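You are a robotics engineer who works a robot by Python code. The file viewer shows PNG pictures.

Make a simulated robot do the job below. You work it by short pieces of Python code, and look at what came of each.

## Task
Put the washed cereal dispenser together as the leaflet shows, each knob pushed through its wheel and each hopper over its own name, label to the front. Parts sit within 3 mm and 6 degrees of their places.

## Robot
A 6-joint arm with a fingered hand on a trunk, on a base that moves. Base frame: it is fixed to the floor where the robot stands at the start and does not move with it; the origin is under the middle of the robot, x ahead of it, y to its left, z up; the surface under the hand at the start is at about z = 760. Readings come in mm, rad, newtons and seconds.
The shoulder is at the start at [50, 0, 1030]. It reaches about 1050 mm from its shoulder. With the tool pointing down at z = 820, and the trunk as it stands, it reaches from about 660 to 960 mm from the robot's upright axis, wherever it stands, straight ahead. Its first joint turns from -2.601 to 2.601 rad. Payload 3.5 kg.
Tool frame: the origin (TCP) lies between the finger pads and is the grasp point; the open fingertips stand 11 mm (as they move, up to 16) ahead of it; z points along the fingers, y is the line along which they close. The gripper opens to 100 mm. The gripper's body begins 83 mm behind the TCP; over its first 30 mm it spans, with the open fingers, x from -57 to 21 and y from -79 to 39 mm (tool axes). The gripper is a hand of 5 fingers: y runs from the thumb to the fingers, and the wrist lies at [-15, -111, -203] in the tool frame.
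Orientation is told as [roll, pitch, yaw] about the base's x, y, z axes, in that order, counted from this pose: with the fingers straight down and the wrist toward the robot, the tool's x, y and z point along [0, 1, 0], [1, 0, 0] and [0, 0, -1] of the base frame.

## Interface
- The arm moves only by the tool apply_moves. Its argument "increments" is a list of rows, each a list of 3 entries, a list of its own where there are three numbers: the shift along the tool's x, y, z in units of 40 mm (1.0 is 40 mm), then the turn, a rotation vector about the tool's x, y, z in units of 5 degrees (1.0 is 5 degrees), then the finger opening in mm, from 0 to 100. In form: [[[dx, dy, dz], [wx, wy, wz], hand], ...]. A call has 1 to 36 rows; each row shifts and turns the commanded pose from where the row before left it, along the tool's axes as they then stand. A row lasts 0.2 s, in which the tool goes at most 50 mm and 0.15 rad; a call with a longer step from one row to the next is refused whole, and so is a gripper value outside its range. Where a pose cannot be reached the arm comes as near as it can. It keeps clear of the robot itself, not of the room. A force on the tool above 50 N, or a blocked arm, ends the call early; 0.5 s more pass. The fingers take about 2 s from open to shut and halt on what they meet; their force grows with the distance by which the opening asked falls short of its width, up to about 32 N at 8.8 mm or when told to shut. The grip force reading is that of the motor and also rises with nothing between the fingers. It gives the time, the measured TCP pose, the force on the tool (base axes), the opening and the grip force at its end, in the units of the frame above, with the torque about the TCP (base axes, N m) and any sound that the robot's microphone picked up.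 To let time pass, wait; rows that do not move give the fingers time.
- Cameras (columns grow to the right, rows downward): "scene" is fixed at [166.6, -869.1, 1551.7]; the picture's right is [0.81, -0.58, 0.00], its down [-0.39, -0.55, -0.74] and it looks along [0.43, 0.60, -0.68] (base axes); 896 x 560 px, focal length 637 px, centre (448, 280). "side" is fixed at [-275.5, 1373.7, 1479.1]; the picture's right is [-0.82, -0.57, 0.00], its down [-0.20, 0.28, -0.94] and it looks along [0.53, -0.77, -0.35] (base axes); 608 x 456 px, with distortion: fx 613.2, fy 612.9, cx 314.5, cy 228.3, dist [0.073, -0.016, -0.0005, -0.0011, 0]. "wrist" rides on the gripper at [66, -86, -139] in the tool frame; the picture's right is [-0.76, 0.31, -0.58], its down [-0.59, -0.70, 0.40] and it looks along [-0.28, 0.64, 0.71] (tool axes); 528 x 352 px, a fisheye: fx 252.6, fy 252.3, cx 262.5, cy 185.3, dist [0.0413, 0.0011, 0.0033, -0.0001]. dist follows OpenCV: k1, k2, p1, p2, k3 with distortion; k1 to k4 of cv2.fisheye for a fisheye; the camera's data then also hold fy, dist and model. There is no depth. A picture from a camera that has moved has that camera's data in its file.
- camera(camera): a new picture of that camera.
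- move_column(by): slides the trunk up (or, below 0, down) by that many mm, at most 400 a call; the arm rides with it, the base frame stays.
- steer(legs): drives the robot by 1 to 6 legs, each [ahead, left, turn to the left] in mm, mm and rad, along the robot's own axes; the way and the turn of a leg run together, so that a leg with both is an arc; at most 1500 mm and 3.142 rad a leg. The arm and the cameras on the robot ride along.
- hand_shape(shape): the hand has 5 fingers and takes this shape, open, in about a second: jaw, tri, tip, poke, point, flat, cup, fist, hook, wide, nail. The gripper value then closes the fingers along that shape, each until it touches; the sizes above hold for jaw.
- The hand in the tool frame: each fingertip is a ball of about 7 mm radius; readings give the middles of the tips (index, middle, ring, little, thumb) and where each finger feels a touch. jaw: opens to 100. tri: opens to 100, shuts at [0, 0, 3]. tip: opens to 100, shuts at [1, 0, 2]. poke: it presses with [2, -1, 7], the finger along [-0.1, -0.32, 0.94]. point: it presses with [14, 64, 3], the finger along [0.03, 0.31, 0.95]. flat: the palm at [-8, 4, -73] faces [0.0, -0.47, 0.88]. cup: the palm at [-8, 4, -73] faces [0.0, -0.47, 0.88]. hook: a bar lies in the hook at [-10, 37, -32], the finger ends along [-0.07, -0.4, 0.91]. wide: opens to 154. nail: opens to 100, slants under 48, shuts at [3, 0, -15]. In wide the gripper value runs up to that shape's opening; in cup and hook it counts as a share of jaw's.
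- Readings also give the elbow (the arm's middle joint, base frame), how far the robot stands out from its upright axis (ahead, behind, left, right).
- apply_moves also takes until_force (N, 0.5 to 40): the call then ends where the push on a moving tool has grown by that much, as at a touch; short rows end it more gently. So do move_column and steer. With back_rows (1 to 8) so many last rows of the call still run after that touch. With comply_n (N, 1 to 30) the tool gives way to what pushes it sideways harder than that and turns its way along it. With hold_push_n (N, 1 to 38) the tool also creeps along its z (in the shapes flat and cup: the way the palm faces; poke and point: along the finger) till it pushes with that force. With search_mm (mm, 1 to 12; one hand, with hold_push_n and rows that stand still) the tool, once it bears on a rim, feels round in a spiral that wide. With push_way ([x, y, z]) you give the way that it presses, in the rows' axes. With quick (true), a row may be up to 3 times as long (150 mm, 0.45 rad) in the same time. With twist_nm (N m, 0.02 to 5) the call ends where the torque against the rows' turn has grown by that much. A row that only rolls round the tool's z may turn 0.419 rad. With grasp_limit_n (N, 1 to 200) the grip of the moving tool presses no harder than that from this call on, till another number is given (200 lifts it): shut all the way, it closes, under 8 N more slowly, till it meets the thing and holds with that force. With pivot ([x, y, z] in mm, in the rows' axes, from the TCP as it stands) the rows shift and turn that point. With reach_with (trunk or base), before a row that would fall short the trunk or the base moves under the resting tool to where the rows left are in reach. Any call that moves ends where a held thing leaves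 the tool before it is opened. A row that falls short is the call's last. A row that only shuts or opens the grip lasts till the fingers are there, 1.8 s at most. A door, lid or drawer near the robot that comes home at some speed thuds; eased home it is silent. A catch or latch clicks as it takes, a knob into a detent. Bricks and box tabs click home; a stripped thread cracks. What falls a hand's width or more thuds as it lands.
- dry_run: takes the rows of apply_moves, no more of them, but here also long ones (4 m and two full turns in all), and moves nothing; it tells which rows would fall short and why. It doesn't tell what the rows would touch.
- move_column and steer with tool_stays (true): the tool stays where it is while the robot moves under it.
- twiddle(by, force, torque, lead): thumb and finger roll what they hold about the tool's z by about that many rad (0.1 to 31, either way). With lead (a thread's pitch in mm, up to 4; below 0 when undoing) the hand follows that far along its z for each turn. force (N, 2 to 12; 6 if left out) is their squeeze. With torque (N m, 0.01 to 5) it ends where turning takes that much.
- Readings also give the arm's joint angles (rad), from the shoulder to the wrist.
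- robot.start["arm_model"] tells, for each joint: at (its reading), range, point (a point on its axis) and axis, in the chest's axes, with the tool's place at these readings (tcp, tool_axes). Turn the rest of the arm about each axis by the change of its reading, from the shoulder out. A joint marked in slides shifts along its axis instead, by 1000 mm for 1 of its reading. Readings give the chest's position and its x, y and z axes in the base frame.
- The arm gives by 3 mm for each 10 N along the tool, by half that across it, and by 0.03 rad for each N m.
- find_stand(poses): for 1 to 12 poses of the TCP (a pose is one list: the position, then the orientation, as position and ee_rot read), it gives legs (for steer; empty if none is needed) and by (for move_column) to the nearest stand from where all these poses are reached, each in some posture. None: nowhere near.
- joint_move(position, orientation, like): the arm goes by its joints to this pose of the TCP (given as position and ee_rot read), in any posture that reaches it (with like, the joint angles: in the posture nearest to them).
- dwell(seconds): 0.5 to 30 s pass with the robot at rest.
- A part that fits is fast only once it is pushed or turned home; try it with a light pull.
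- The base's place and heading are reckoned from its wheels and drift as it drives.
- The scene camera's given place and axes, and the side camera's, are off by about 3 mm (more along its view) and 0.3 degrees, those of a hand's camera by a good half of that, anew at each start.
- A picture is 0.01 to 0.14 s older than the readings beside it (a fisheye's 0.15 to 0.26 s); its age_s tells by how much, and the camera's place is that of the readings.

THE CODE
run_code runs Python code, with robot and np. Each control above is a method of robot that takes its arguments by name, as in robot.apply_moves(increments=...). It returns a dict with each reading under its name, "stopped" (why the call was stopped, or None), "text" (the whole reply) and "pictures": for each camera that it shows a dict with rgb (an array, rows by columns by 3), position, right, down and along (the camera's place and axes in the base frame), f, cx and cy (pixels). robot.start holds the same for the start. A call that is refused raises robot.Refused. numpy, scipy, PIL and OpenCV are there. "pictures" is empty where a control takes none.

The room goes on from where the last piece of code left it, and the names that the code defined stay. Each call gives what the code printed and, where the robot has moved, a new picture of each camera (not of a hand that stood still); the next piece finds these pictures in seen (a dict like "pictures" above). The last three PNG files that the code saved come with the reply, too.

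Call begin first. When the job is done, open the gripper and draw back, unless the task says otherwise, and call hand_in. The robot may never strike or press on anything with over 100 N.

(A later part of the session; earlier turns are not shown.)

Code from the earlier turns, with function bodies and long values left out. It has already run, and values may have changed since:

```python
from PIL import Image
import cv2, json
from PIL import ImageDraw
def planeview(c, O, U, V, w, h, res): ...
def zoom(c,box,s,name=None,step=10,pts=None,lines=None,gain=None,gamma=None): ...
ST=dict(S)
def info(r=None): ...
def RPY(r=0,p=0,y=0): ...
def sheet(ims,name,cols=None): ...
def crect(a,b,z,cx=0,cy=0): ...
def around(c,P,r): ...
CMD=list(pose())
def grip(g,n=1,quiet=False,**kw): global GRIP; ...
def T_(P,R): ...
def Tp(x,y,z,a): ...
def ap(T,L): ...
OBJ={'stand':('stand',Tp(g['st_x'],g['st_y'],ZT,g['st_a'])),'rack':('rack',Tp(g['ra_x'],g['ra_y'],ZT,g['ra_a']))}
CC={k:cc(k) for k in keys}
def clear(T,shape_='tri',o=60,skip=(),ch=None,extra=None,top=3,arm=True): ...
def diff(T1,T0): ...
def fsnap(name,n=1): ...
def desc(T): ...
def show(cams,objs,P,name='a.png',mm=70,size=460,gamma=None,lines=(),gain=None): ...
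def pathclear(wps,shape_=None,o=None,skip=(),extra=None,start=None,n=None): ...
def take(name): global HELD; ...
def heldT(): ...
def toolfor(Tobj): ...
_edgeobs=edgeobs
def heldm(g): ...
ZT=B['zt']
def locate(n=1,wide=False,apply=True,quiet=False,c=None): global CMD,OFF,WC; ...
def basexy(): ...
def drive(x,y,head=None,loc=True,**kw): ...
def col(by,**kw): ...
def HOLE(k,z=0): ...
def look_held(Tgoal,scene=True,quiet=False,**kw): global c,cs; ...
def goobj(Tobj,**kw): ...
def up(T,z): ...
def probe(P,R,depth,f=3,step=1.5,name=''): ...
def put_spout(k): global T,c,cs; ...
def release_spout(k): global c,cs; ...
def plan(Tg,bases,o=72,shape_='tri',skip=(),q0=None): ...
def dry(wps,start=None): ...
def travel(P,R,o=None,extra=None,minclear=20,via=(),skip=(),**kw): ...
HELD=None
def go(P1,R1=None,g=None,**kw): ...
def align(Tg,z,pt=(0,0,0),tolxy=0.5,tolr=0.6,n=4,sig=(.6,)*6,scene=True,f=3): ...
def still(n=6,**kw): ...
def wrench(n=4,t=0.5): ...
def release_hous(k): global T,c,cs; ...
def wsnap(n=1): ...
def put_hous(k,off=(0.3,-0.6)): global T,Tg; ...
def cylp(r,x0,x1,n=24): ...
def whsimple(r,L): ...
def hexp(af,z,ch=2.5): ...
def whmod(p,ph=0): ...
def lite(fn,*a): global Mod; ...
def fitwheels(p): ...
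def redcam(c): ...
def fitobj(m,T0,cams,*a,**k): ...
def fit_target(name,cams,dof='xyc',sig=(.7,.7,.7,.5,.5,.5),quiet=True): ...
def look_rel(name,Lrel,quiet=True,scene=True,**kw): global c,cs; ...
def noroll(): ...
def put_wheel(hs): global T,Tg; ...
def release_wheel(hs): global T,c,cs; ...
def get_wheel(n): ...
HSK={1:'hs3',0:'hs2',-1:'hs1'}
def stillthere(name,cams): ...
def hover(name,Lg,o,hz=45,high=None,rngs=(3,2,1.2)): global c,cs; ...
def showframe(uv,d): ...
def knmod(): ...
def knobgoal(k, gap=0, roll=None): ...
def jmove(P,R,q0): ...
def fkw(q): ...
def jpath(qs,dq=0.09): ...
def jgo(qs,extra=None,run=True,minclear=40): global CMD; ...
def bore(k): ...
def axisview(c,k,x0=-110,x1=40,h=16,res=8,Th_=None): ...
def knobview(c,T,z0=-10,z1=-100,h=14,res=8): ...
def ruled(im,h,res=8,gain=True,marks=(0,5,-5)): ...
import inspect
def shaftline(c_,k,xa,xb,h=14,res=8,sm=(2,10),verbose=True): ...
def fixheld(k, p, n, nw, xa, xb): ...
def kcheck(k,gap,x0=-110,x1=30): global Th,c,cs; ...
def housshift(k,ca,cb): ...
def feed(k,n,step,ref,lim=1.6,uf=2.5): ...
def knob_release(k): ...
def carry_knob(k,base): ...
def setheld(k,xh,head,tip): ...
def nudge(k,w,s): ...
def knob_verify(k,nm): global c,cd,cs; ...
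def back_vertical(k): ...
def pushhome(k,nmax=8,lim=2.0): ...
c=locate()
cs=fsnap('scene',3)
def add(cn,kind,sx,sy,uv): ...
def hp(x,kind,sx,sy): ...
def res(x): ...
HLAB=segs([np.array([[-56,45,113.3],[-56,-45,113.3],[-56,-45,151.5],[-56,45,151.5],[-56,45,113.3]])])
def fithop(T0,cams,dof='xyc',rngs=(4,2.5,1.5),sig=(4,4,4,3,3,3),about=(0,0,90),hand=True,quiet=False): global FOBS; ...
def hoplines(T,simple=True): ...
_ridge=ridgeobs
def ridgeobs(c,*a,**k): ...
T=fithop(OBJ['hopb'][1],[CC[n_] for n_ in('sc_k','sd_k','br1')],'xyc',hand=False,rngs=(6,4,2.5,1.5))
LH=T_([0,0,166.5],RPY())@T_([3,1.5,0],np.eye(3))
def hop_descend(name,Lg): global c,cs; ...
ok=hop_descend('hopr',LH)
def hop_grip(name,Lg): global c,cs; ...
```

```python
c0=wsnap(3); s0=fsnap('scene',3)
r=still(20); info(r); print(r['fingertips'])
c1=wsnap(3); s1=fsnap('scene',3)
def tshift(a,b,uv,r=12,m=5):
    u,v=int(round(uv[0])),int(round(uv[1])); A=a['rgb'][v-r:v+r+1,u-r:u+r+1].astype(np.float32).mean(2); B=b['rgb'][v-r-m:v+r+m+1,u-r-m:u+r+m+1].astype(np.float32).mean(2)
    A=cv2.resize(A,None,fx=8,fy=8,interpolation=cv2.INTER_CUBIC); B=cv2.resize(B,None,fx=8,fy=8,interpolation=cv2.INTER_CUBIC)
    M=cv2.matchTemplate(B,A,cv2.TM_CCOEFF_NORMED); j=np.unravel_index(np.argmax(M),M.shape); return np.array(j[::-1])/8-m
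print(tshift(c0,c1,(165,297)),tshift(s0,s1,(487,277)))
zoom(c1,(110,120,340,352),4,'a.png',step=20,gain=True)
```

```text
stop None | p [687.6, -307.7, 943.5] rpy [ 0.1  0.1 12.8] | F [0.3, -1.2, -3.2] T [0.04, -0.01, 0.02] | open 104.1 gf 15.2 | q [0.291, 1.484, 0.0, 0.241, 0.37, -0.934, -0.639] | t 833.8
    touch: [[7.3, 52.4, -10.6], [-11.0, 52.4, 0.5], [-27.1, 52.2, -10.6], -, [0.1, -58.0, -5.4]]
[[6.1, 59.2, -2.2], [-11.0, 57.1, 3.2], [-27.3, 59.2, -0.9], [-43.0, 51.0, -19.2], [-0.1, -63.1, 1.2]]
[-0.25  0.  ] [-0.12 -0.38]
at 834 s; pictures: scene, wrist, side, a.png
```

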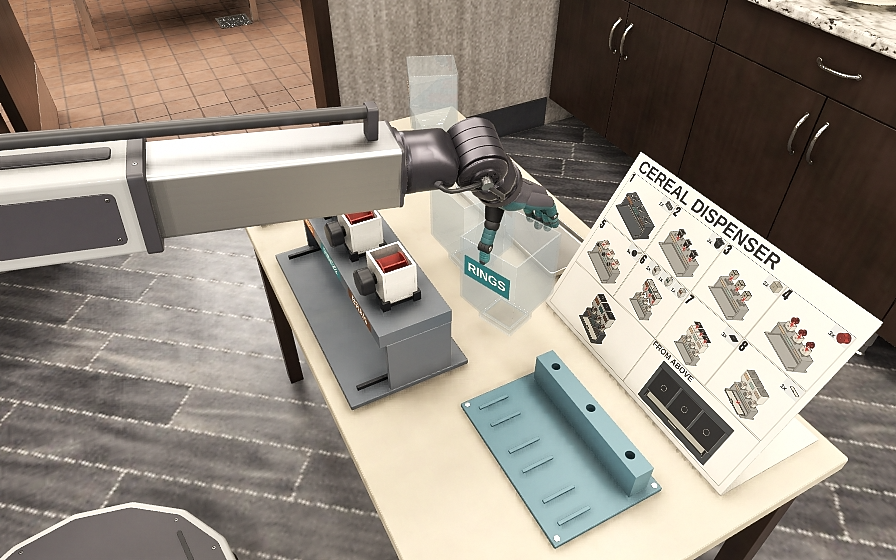

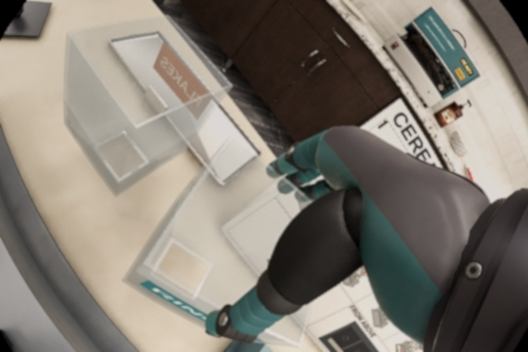

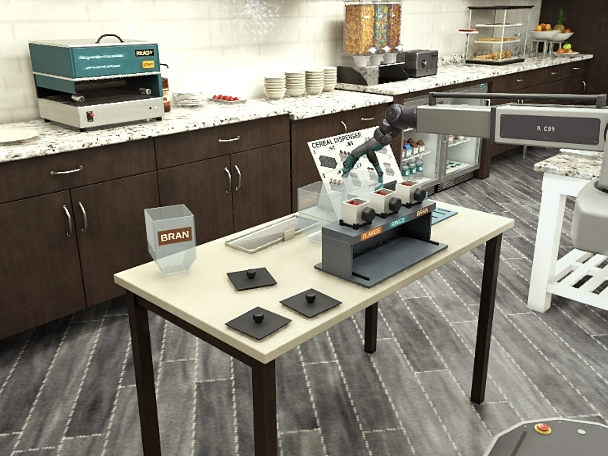

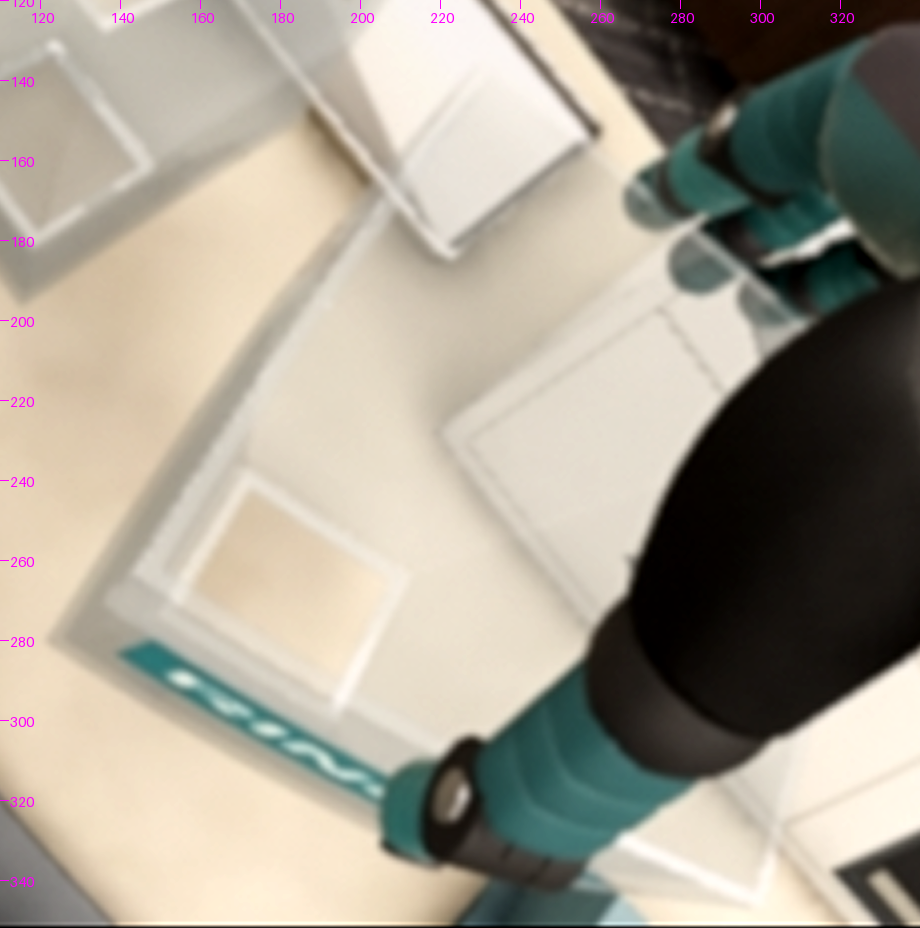

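```python
def exhop():
    S_=[]
    for z,a,b,r in [(10,20,24,12),(35,30,32,14),(65,42,42,16),(95,42,42,16),(125,42,42,16),(160,42,42,16)]:
        for x in np.linspace(-a,a,4):
            for y in np.linspace(-b,b,4):
                if abs(x)==a or abs(y)==b: S_.append(np.r_[ap(HELD[2],[x,y,z]),r+2])
    return np.array(S_)
def hopgoal(k,dz=0): return OBJ[HSK[k]][1]@T_([0,0,48+dz],np.eye(3))
print(clear(T_(*CMD),'wide',110,extra=exhop(),skip=['table']))
P,R=toolfor(hopgoal(0,40)); Pu=np.r_[CMD[0][:2],P[2]+15]
print(P,pathclear([(Pu,CMD[1]),(P+[0,0,15],R),(P,R)],o=110,extra=exhop(),skip=['table']))
r=go(CMD[0]+[0,0,60],step=10,quiet=True); print(r['touch'])
r=go(Pu,step=14,quiet=True); print(r['touch'])
r=go(P+[0,0,15],R,step=14,quiet=True); r=go(P,R,step=8,quiet=True); info(r)
c=locate(2); cs=fsnap('scene',3); cd=fsnap('side',3)
T=fithop(heldT(),[c,cs],'xyzabc',about=(0,0,90)); print(diff(T,hopgoal(0,40)), ap(np.linalg.inv(hopgoal(0)),ap(T,[0,0,0])))
show([c,cs,cd],[OBJ['hs2']],ap(T,[0,0,40]),'a.png',mm=120,size=600,lines=hoplines(T),gain=True)
```

```text
[(27.0, 'hopf', [38, 42, 106]), (54.1, 'stand', [28, -30, 136]), (65.3, 'rack', [-45, -43, 106])]
[ 523.97 -133.81 1168.37] (26.0, 'hs2', [-28, -21, 161], array([ 524., -134., 1168.]))
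[[6.7, 51.9, -10.0], [-9.5, 51.3, 0.2], [-27.0, 51.6, -10.2], None, [0.3, -58.2, -5.4]]
[[7.0, 51.2, -9.2], [-10.6, 52.1, 1.5], [-26.6, 51.9, -9.8], None, [0.7, -58.0, -5.3]]
stop None | p [517.4, -138.9, 1168.2] rpy [ 0.3 -0.1 -7.3] | F [0.1, 0.9, -2.0] T [0.04, 0.03, 0.0] | open 104.1 gf 15.3 | q [-0.005, 1.876, 0.0, 0.058, -0.091, -1.234, 0.152] | t 843.8
    touch: [[7.4, 51.9, -9.2], [-9.7, 52.0, -0.1], [-26.3, 52.3, -9.4], -, [-0.1, -58.8, -4.1]]
locate n 259 med 0.14 corr [-2.   -0.51 -0.41 -0.21 -0.23  0.16] sd [0.42 0.42 0.58]
hop d [-0.92  1.13  2.83  0.39  0.13 -0.53] sd [0.17 0.14 0.18 0.08 0.09 0.18] [('wrist', 103, 0.24), ('scene', 78, 0.24)]
[-2.42  0.58  2.42  0.17 -0.1  -0.37] [-2.48  0.23 42.42]
at 844 s; pictures: scene, wrist, side, a.png
```

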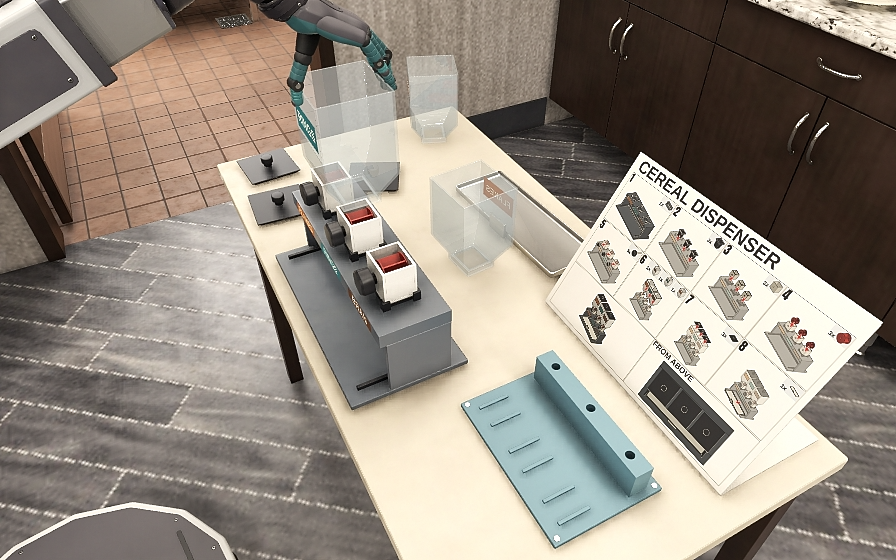

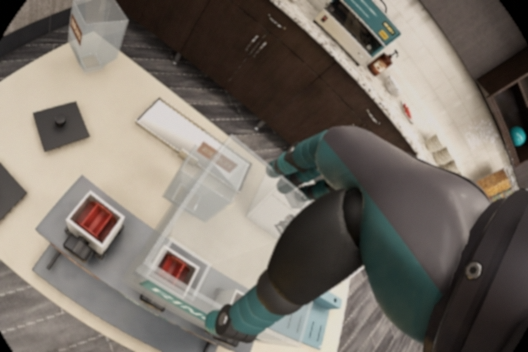

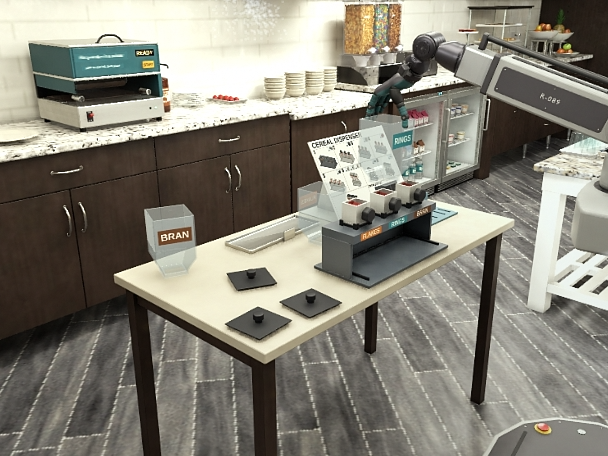

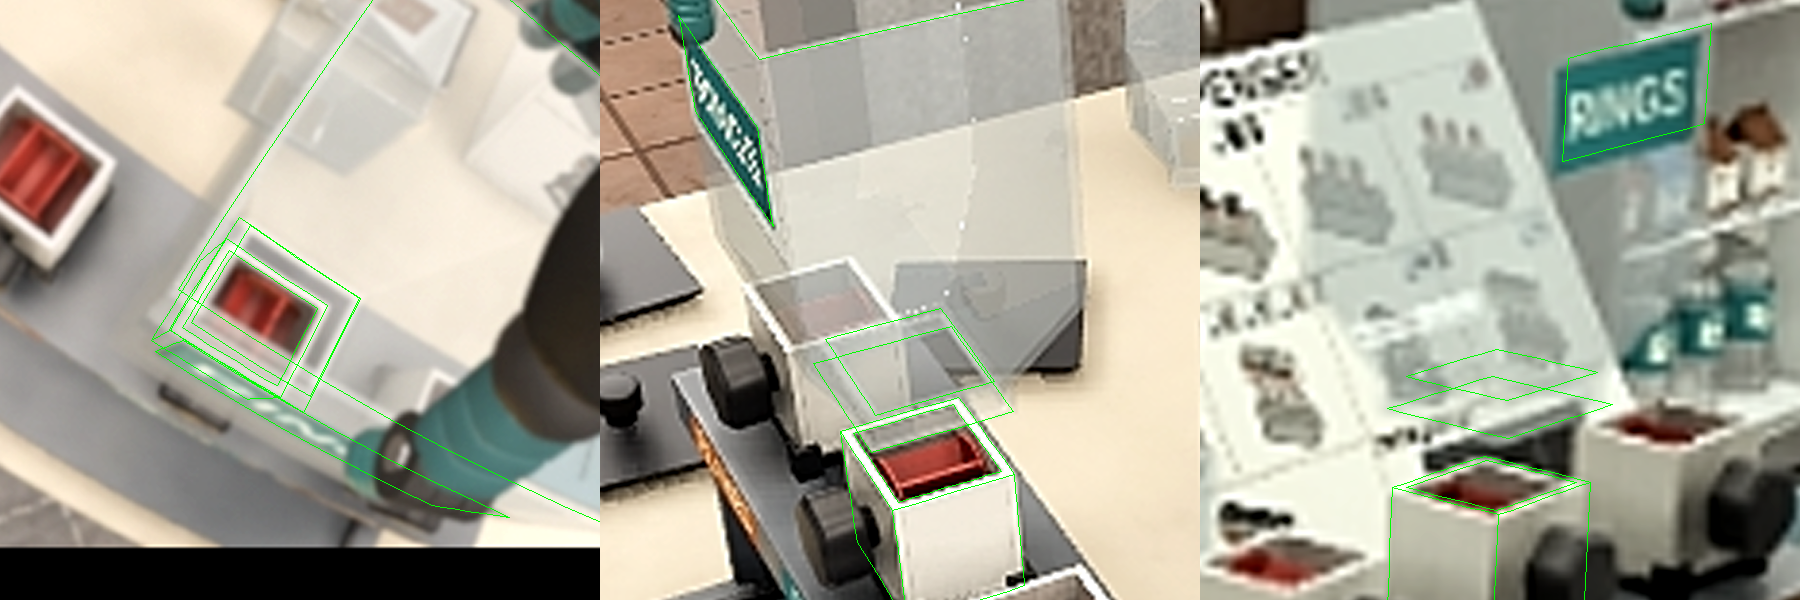

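```python
def hopfit(k,zt=None,n=2):
    global c,cs
    c=locate(n); cs=fsnap('scene',3)
    T=fithop(heldT(),[c,cs],'xyzabc',about=(0,0,13),sig=(3,3,1.0,1,1,1.5),rngs=(3,2,1.3)); HELD[2]=np.linalg.inv(T_(*CMD))@T
    L=np.linalg.inv(hopgoal(k))@T; print('hopper in goal frame',desc(L),'in tool',HELD[2][:3,3].round(1),'touch',ST.get('touch')); return T
def hopshow(k,T):
    Th_=OBJ[HSK[k]][1]; L=[ap(T,crect(49,57.6,13)),ap(T,crect(59,67,0))]+[ap(Th_,crect(52,60,58))]
    P=ap(Th_,[0,0,62]); ims=[]
    for c_ in(c,cs):
        r=int(55*c_['f']/np.linalg.norm(P-c_['position']))
        ims+=[zoom(c_,around(c_,P,r),560/(2*r),step=0,gain=True),zoom(c_,around(c_,P,r),560/(2*r),step=0,gain=True,lines=L)]
    sheet(ims,'a.png',2)
T2=T.copy(); T2[2,3]-=1.5; HELD[2]=np.linalg.inv(T_(*CMD))@T2
r=goobj(hopgoal(0,18),step=6,until_force=2.5,quiet=True); print(r['stopped'])
T=hopfit(0); hopshow(0,T)
```

```text
None
locate n 269 med 0.15 corr [ 1.62 -0.14 -0.6  -0.21  0.17 -0.38] sd [0.37 0.37 0.55]
hop d [-0.42 -0.15  1.76 -0.    0.12 -0.1 ] sd [0.34 0.27 0.2  0.09 0.11 0.17] [('wrist', 104, 0.23), ('scene', 76, 0.32)]
hopper in goal frame [ 0.79 -0.78 19.18 -0.25  0.25 -0.48] in tool [ -2.9  -2.4 167.9] touch [[7.5, 51.6, -8.7], [-11.1, 52.3, -0.4], [-28.1, 51.6, -9.1], None, [-0.2, -57.6, -5.6]]
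at 846 s; pictures: scene, wrist, side, a.png
```

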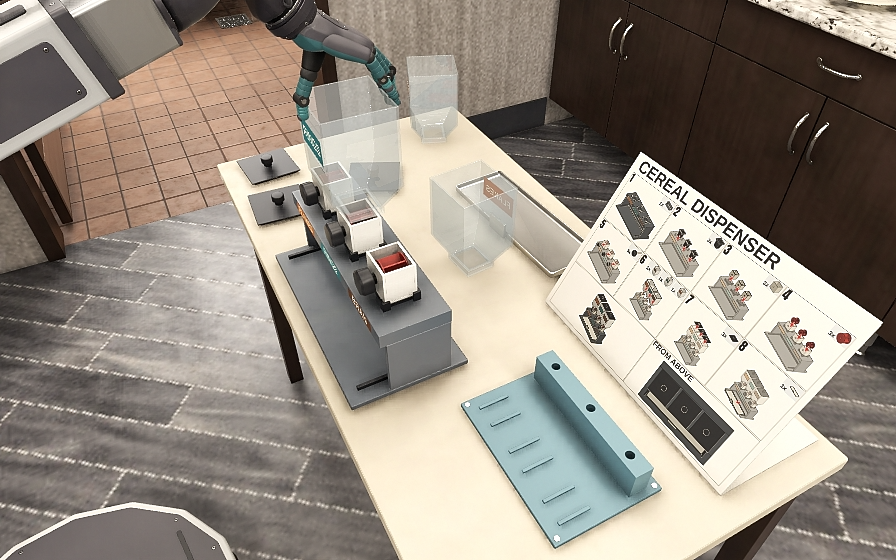

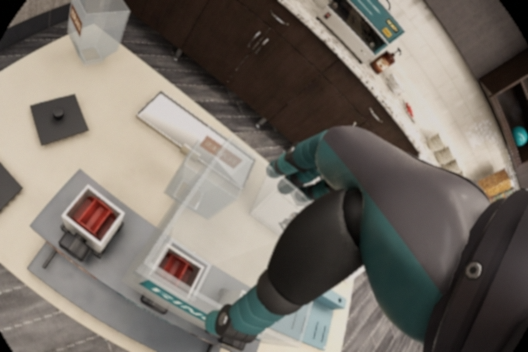

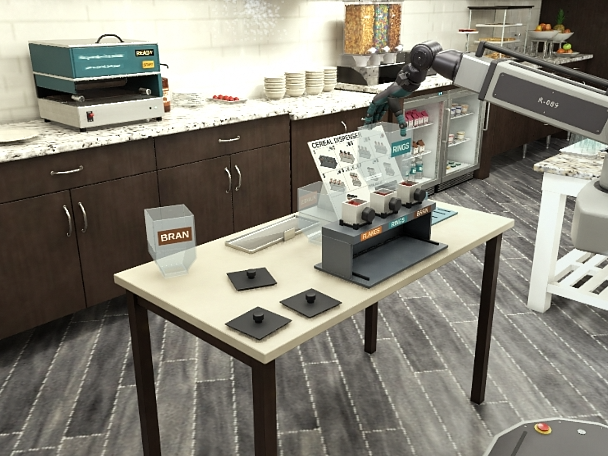

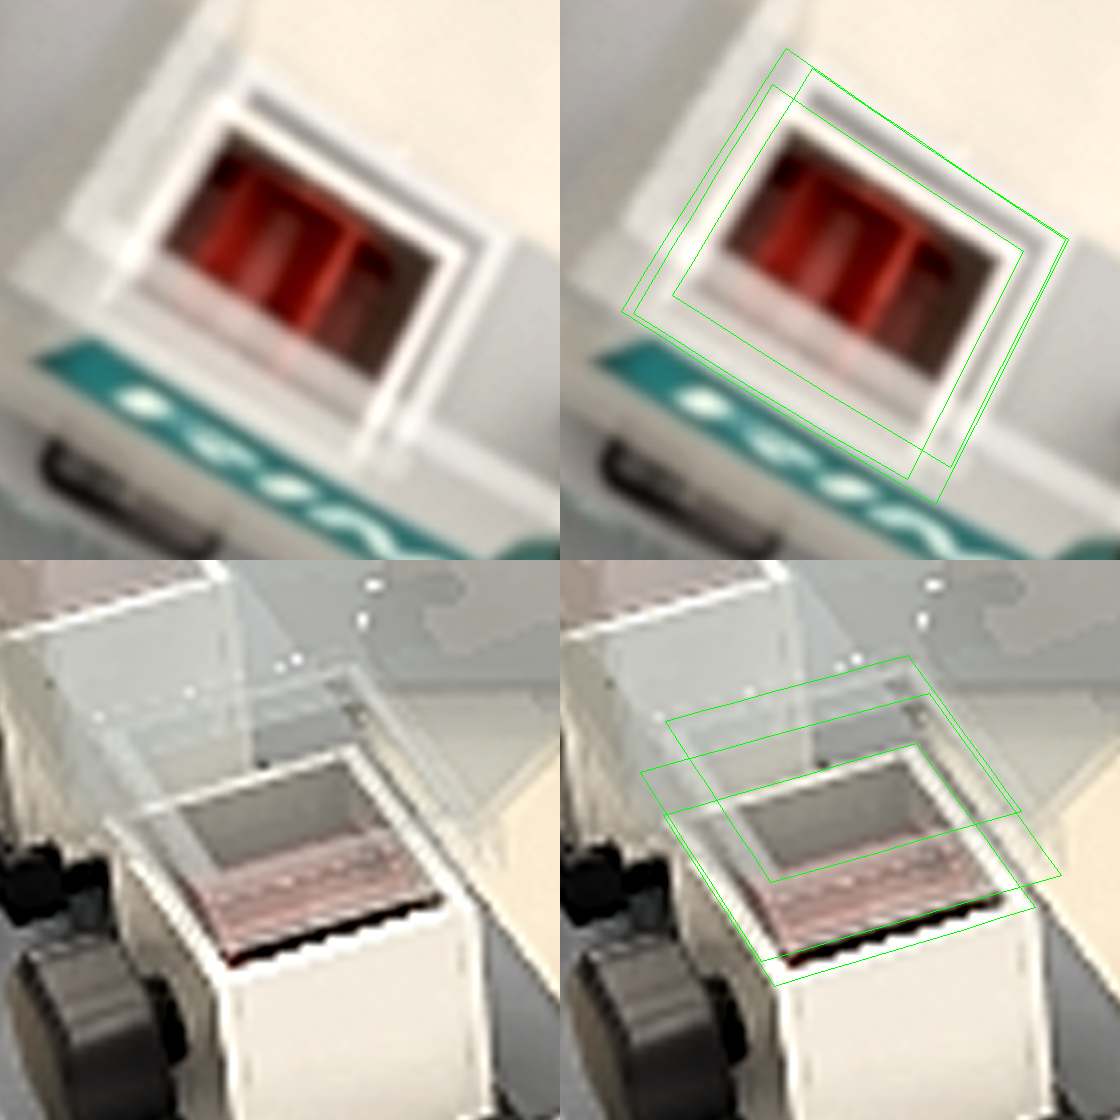

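```python
def lowerhop(k,zlist,uf=2.0):
    for dz in zlist:
        r=goobj(hopgoal(k,dz),step=2,until_force=uf,quiet=True); F,Tq=wrench()
        L=np.linalg.inv(hopgoal(k))@heldT(); print(dz,'at',desc(L).round(1),'F',F.round(1),'T',Tq.round(2),bool(r['stopped']))
        if r['stopped'] or F[2]>-1.0: return False
    return True
Tn=heldT(); v=ap(Tn,[0,0,13])-c['position']; Tn[:3,3]+=v/abs(v[2])*1.8; HELD[2]=np.linalg.inv(T_(*CMD))@Tn
print(wrench())
lowerhop(0,[14,10.5,8,5,2])
c=locate(apply=False); cs=fsnap('scene',3); hopshow(0,heldT()); print(ST['touch'])
```

```text
(array([ 0.22, -0.28, -2.53]), array([-0.01, -0.01,  0.02]))
14 at [ 0. -0. 14.  0.  0.  0.] F [ 0.1  0.4 -2.4] T [0.   0.   0.02] False
10.5 at [ 0.  -0.  10.5  0.   0.   0. ] F [-0.3  0.1 -2.2] T [-0. -0. -0.] False
stop stopped in row 2: the force on the tool changed by as much as was asked; the commanded pose now lies on the row's line, as far along as the tool got | p [520.3, -136.9, 1135.9] rpy [ 0.2 -0.1 -6.9] | F [0.2, 0.6, -2.1] T [0.02, 0.03, -0.03] | open 104.1 gf 14.7 | q [-0.007, 1.819, 0.0, 0.052, -0.089, -1.176, 0.15] | t 854.9
    touch: [[7.2, 52.1, -8.7], [-10.4, 52.7, 0.0], [-26.8, 52.6, -8.7], -, [1.2, -57.3, -5.7]]
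    err [-0.31  1.42  0.83  0.07  0.01  0.01]
8 at [-0.6  1.5  8.8  0.1  0.   0. ] F [ 0.  -0.1 -1.4] T [-0.01  0.05 -0.02] True
locate n 271 med 0.14 corr [-0.16 -0.49  0.12  0.1   0.02 -0.01] sd [0.36 0.36 0.55]
[[6.8, 51.4, -8.8], [-10.3, 52.5, 0.0], [-27.1, 51.9, -10.5], None, [0.7, -58.0, -4.7]]
at 857 s; pictures: scene, wrist, side, a.png
```

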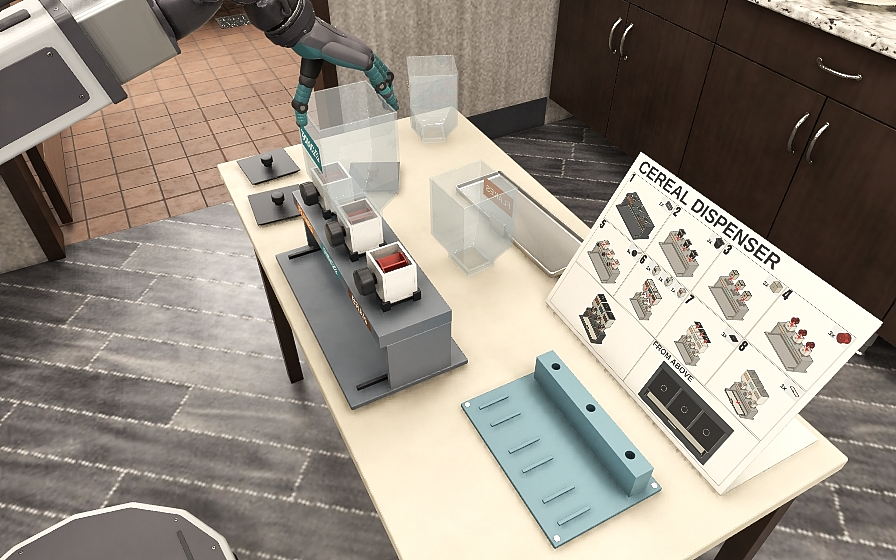

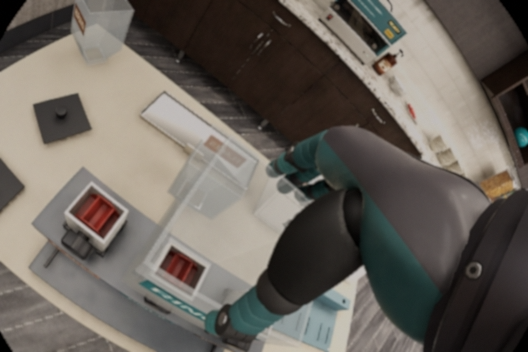

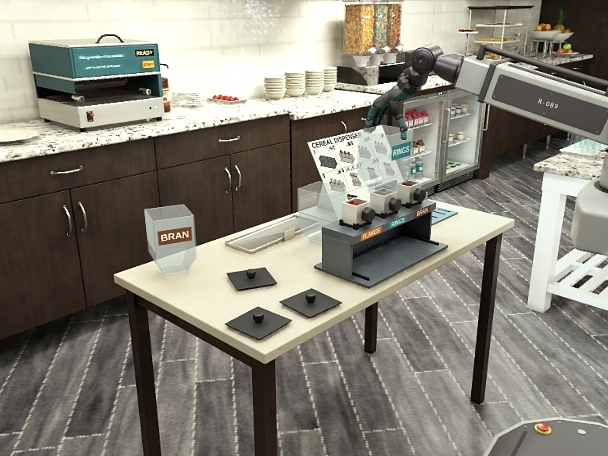

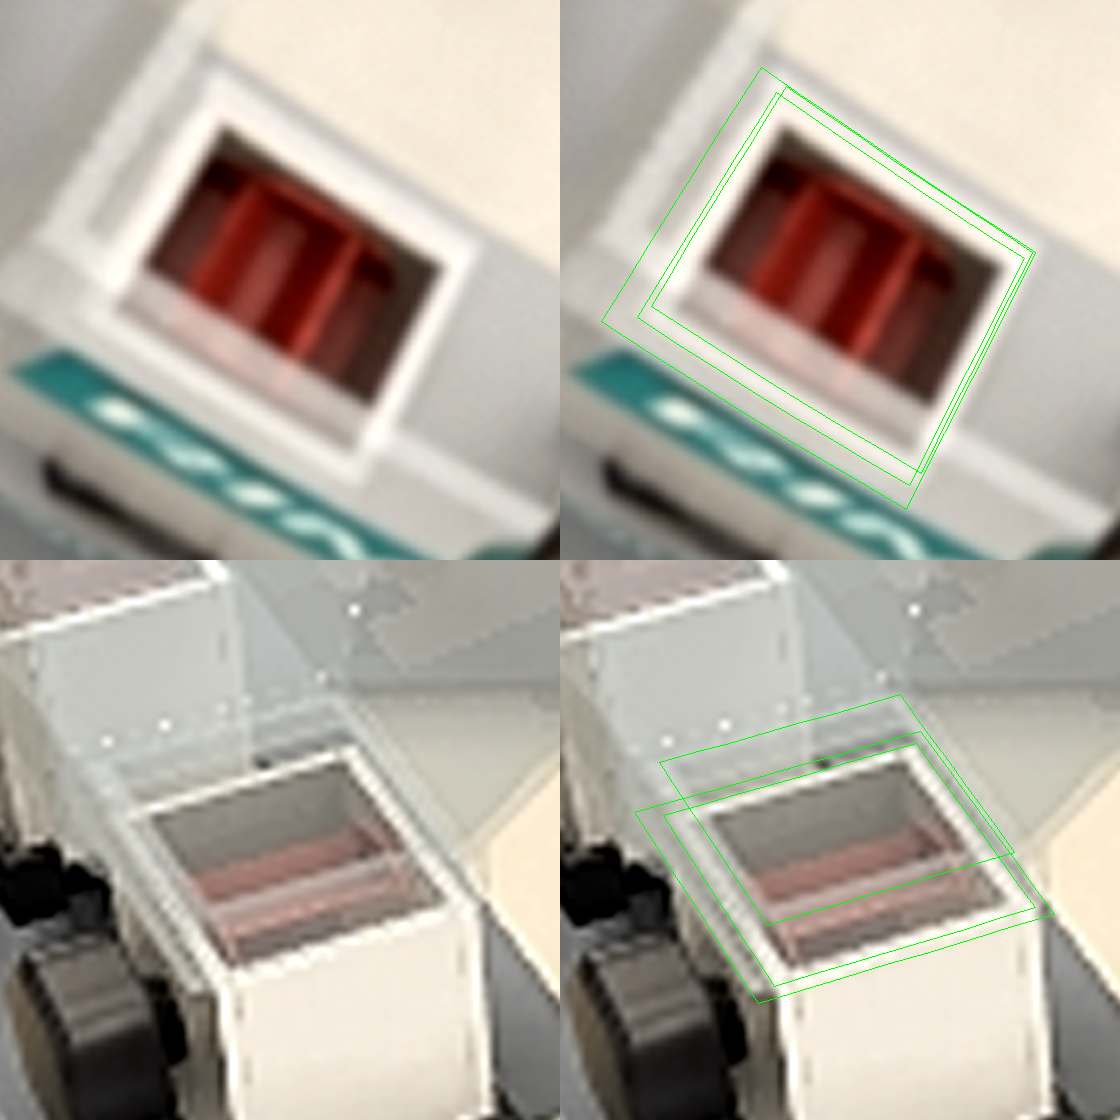

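```python
go(CMD[0]+[0,0,3],step=2,quiet=True)
Rs=OBJ['hs2'][1][:3,:3]
go(CMD[0]+Rs@[1.2,-1.9,0],step=2,quiet=True)
c=locate(2); cs=fsnap('scene',4); print(desc(np.linalg.inv(hopgoal(0))@heldT()), wrench())
def rimviews(k,dz,name='b.png'):
    Th_=OBJ[HSK[k]][1]; ims=[]
    for c_,z in((cs,dz-10),(cs,dz+3),(c,0),(c,dz+3)):
        im=planeview(c_,ap(Th_,[45,45,58+z]),-Th_[:3,1],-Th_[:3,0],90,90,6).astype(float); lo,hi=np.percentile(im,[15,99.5]); I=Image.fromarray(np.clip((im-lo)/(hi-lo)*255,0,255).astype(np.uint8)); d=ImageDraw.Draw(I)
        a,b=(29.5,33.5) if z==dz-10 and c_ is cs else ((22,26) if z==0 else (24.5,28.8))
        for sx in(1,-1):
            for sy in(1,-1):
                u,v=(45-sy*b)*6,(45-sx*a)*6; d.line([(u,v),(u+sy*40,v)],fill=(0,255,0)); d.line([(u,v),(u,v+sx*40)],fill=(0,255,0))
        ims.append(I)
    sheet(ims,name,2)
dz=(np.linalg.inv(hopgoal(0))@heldT())[2,3]; rimviews(0,dz); hopshow(0,heldT())
```

```text
locate n 264 med 0.15 corr [-0.19 -1.47  1.13  0.04 -0.04  0.01] sd [0.37 0.37 0.55]
[ 0.75 -1.69 12.95  0.11 -0.01  0.02] (array([ 0.45, -0.15, -2.62]), array([ 0.02, -0.02, -0.01]))
at 862 s; pictures: scene, wrist, side, b.png, a.png
```

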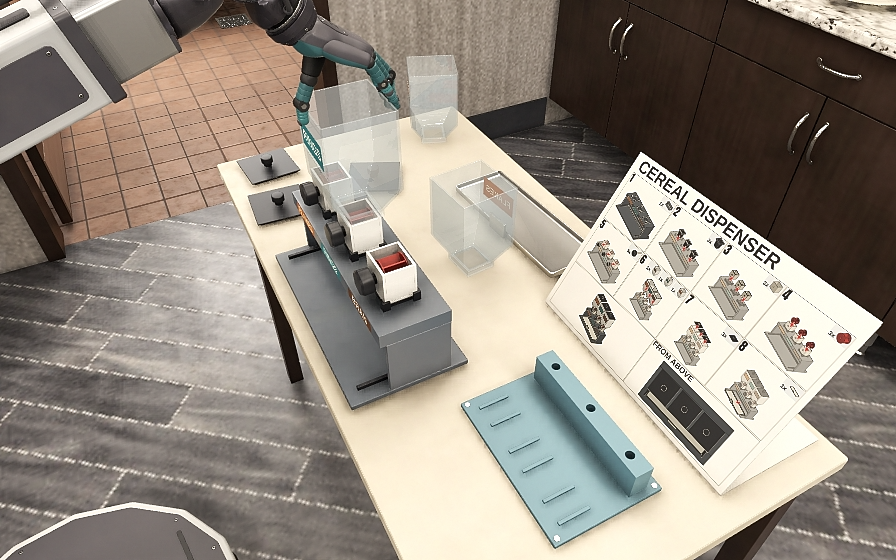

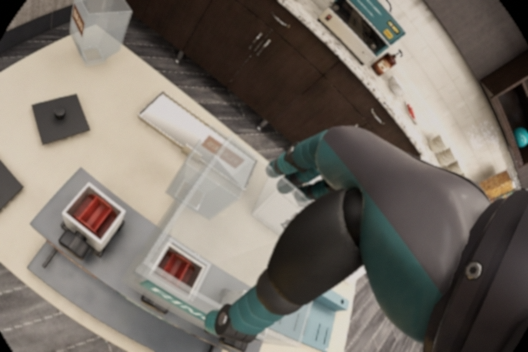

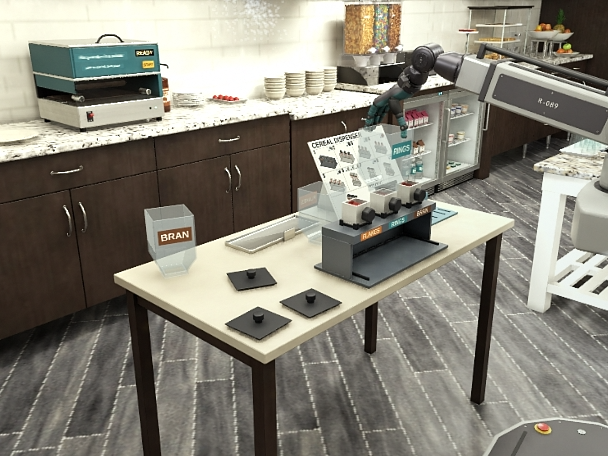

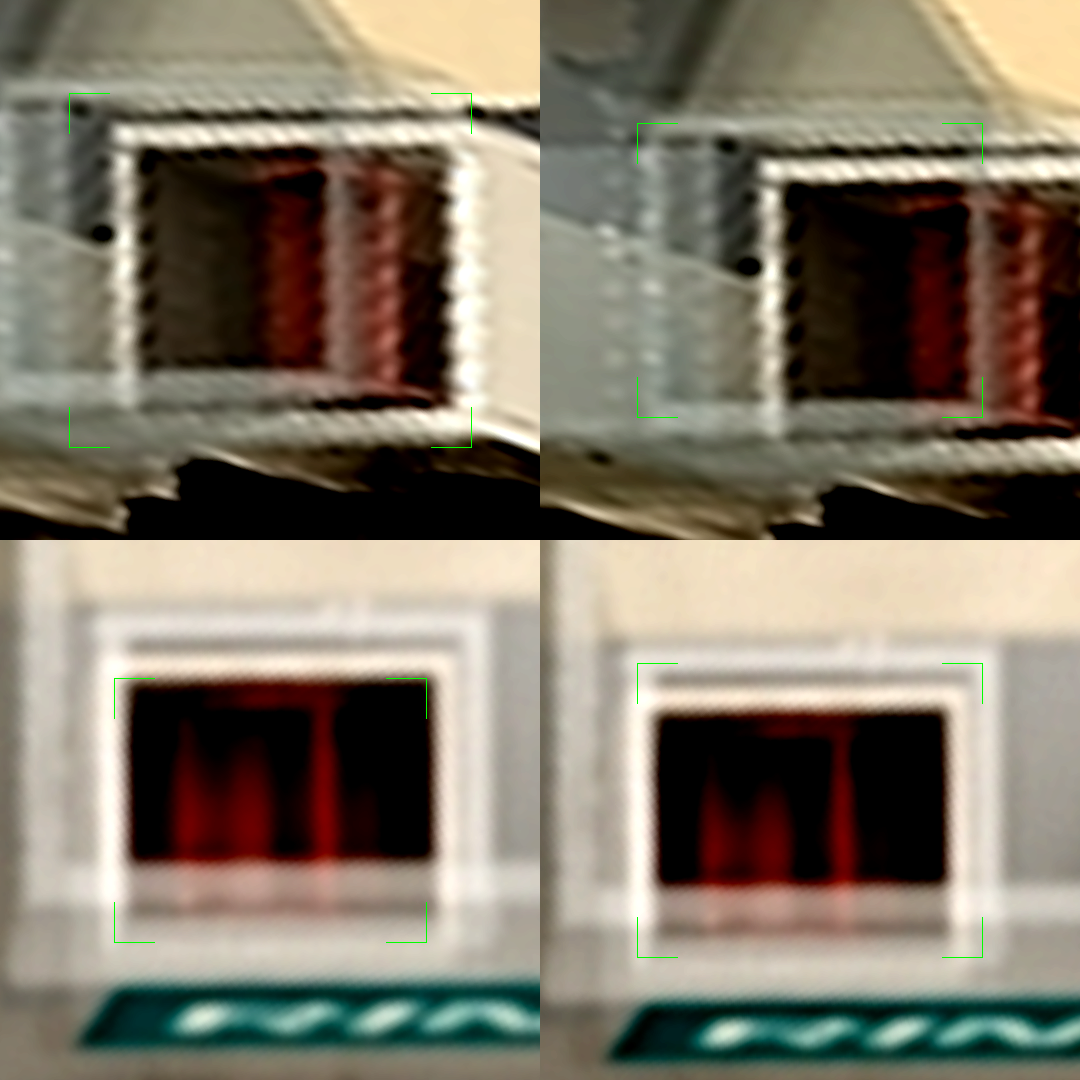

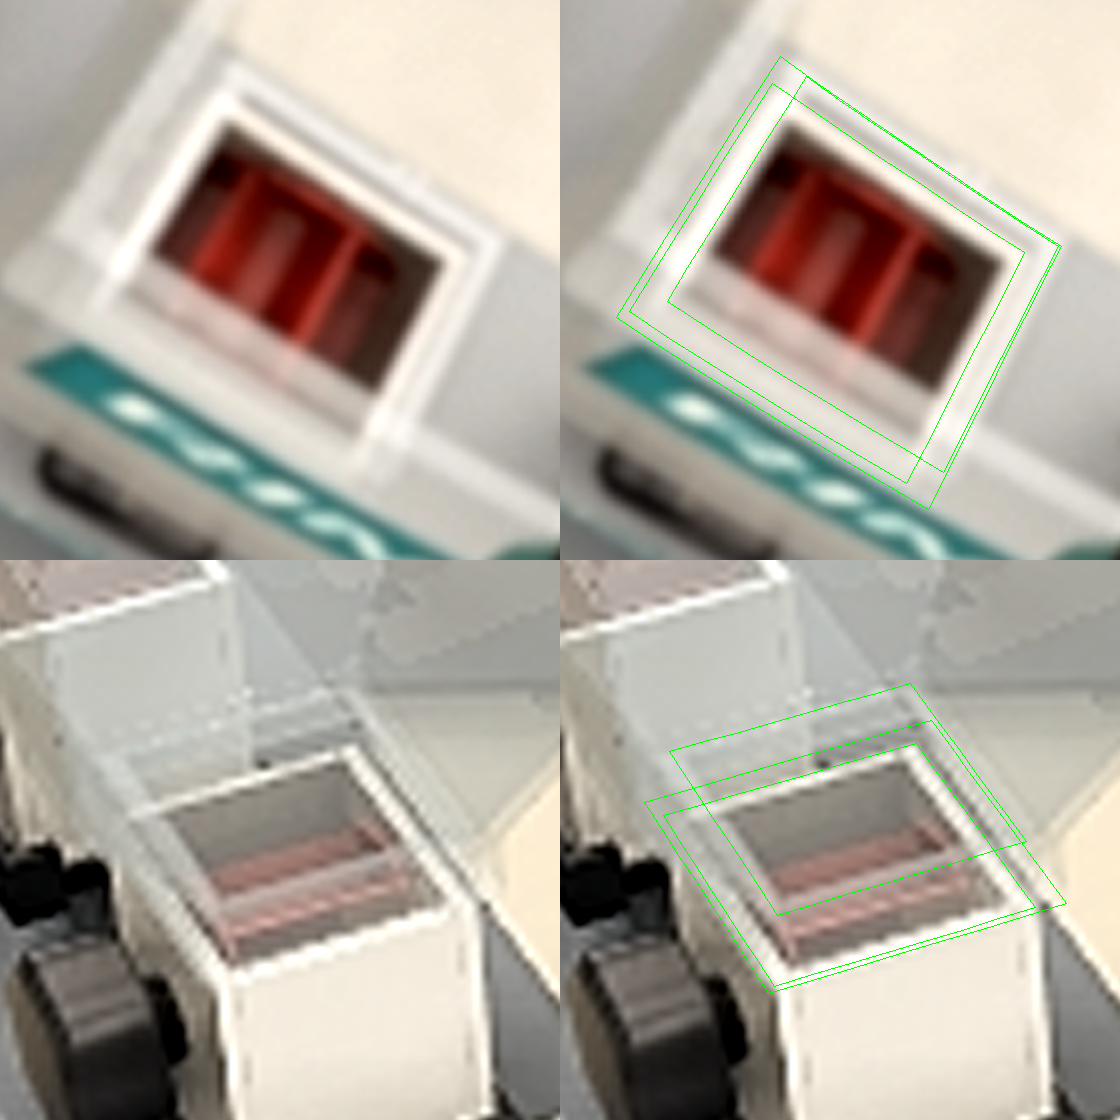

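```python
def straightdown(k,steps,uf=2.0,d0=(0,0,0)):
    Rs=OBJ[HSK[k]][1][:3,:3]
    for i,s_ in enumerate(steps):
        P0=CMD[0].copy(); R0=CMD[1].copy(); tgt=P0+[0,0,-s_]+(Rs@np.array(d0) if i==0 else 0)
        r=go(tgt,step=1.5,until_force=uf,quiet=True); F,Tq=wrench()
        L=np.linalg.inv(hopgoal(k))@heldT(); print('at',desc(L).round(1),'F',F.round(1),'T',Tq.round(2),bool(r['stopped']))
        if r['stopped'] or F[2]>-1.0: return False
    return True
straightdown(0,[2.5,2.5,2.5,2.5,2,1.5],d0=(0,-0.3,0))
c=locate(2,apply=False); cs=fsnap('scene',3); hopshow(0,heldT()); print(ST['touch'])
```

```text
at [ 0.7 -2.  10.5  0.1 -0.   0. ] F [ 0.2  0.1 -2.4] T [-0.01  0.    0.  ] False
at [ 0.7 -2.   8.   0.1 -0.   0. ] F [-0.2  0.2 -2. ] T [ 0.01  0.02 -0.  ] False
at [ 0.7 -2.   5.5  0.1 -0.   0. ] F [-0.2  0.6 -2.3] T [-0.01  0.04  0.  ] False
at [ 0.7 -2.   3.   0.1 -0.   0. ] F [-0.   0.4 -2.6] T [0.   0.06 0.01] False
at [ 0.7 -2.   1.   0.1 -0.   0. ] F [-0.8 -0.4 -2. ] T [0.02 0.04 0.02] False
at [ 0.7 -2.  -0.5  0.1 -0.   0. ] F [ 0.2 -0.4 -1.8] T [0.01 0.02 0.  ] False
locate n 271 med 0.14 corr [ 0.26 -0.17  0.01  0.05  0.05  0.02] sd [0.35 0.34 0.54]
[[7.5, 52.5, -9.2], [-10.3, 51.8, -0.1], [-26.5, 52.0, -9.2], None, [-0.3, -57.8, -5.0]]
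at 879 s; pictures: scene, wrist, side, a.png
```

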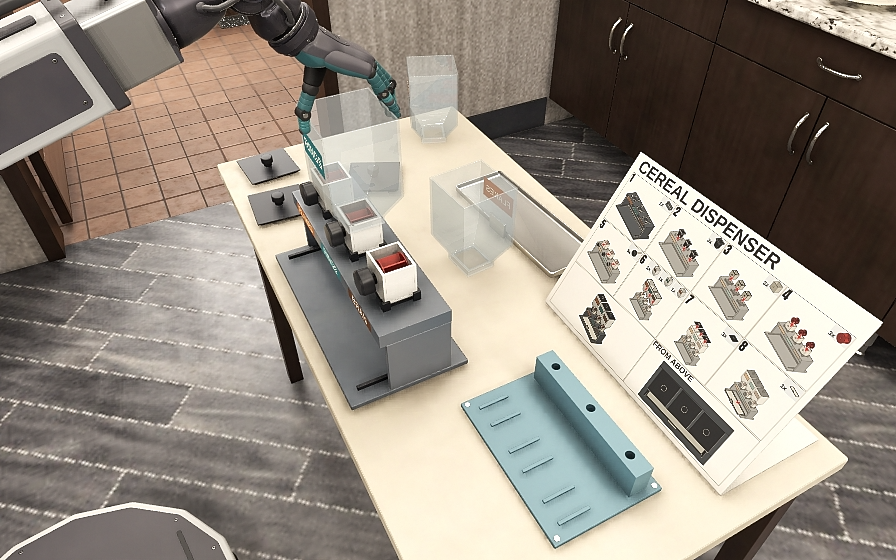

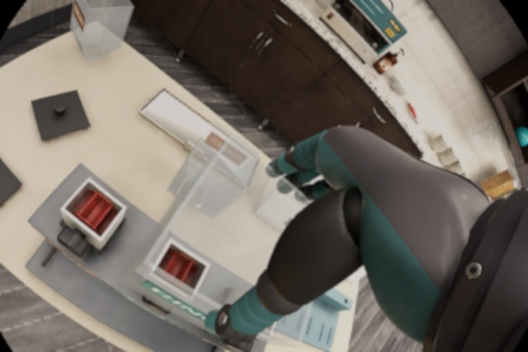

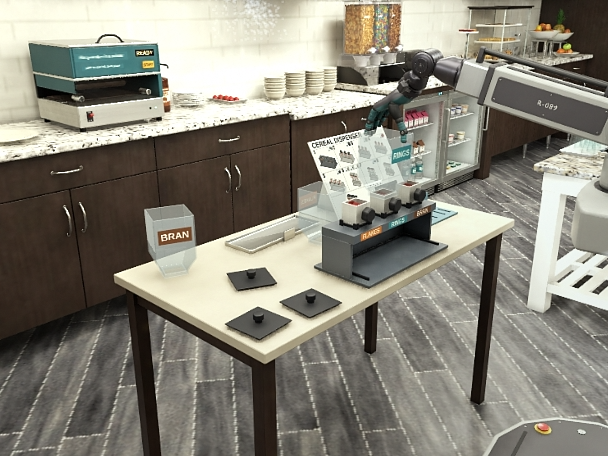

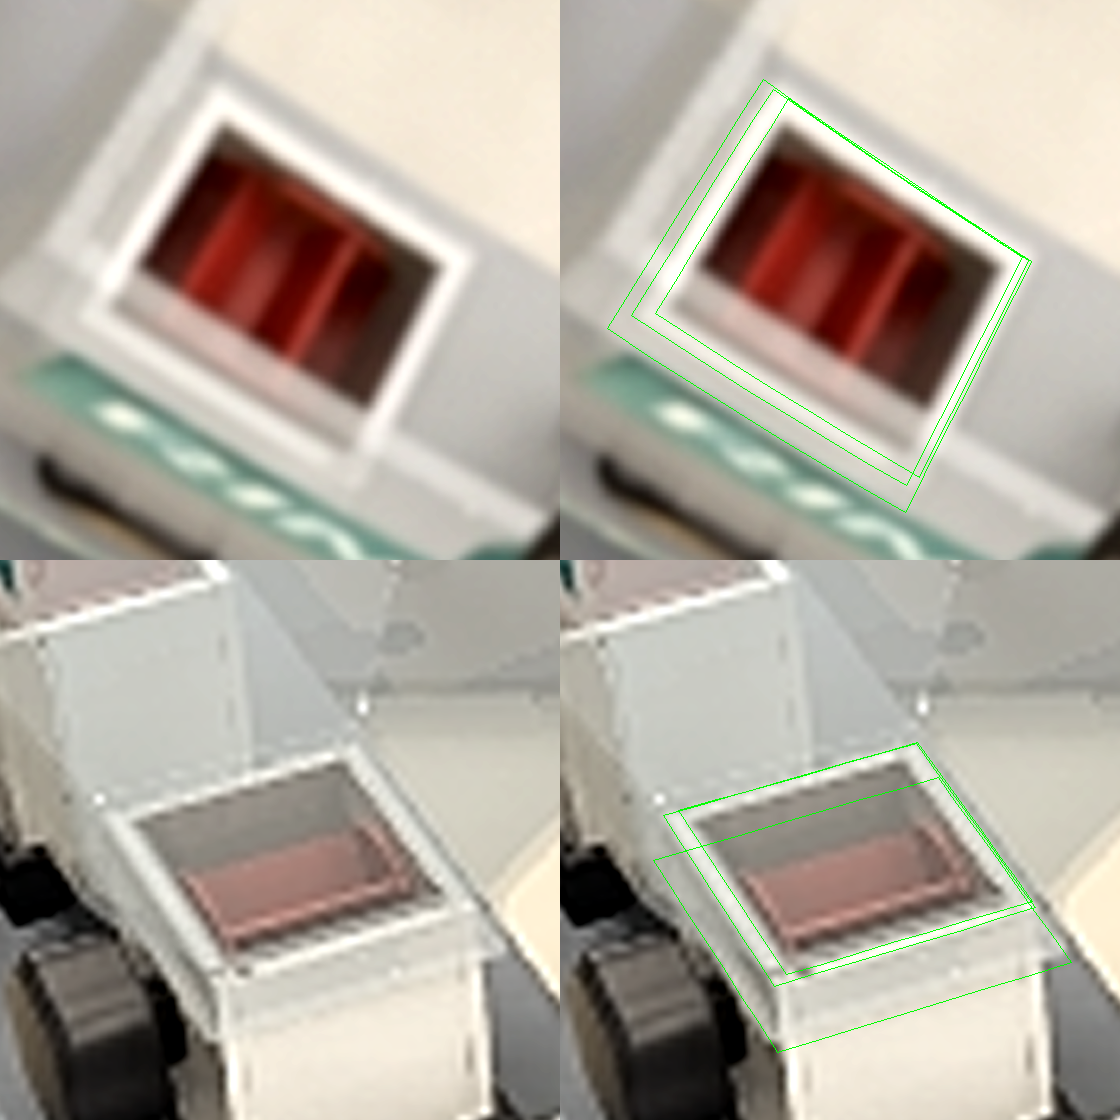

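```python
straightdown(0,[1,1,1,1])
print(ST['touch'])
c=locate(2,apply=False); cs=fsnap('scene',3); hopshow(0,heldT())
```

```text
at [ 0.7 -2.  -1.5  0.1 -0.   0. ] F [-0.2  0.1 -0.5] T [ 0.01  0.04 -0.  ] False
[[6.8, 52.9, -8.4], [-10.6, 52.0, 0.0], [-27.5, 52.6, -9.0], None, [0.3, -58.8, -5.0]]
locate n 269 med 0.14 corr [ 0.37  0.28  0.77  0.08  0.08 -0.03] sd [0.35 0.34 0.54]
at 882 s; pictures: scene, wrist, side, a.png
```

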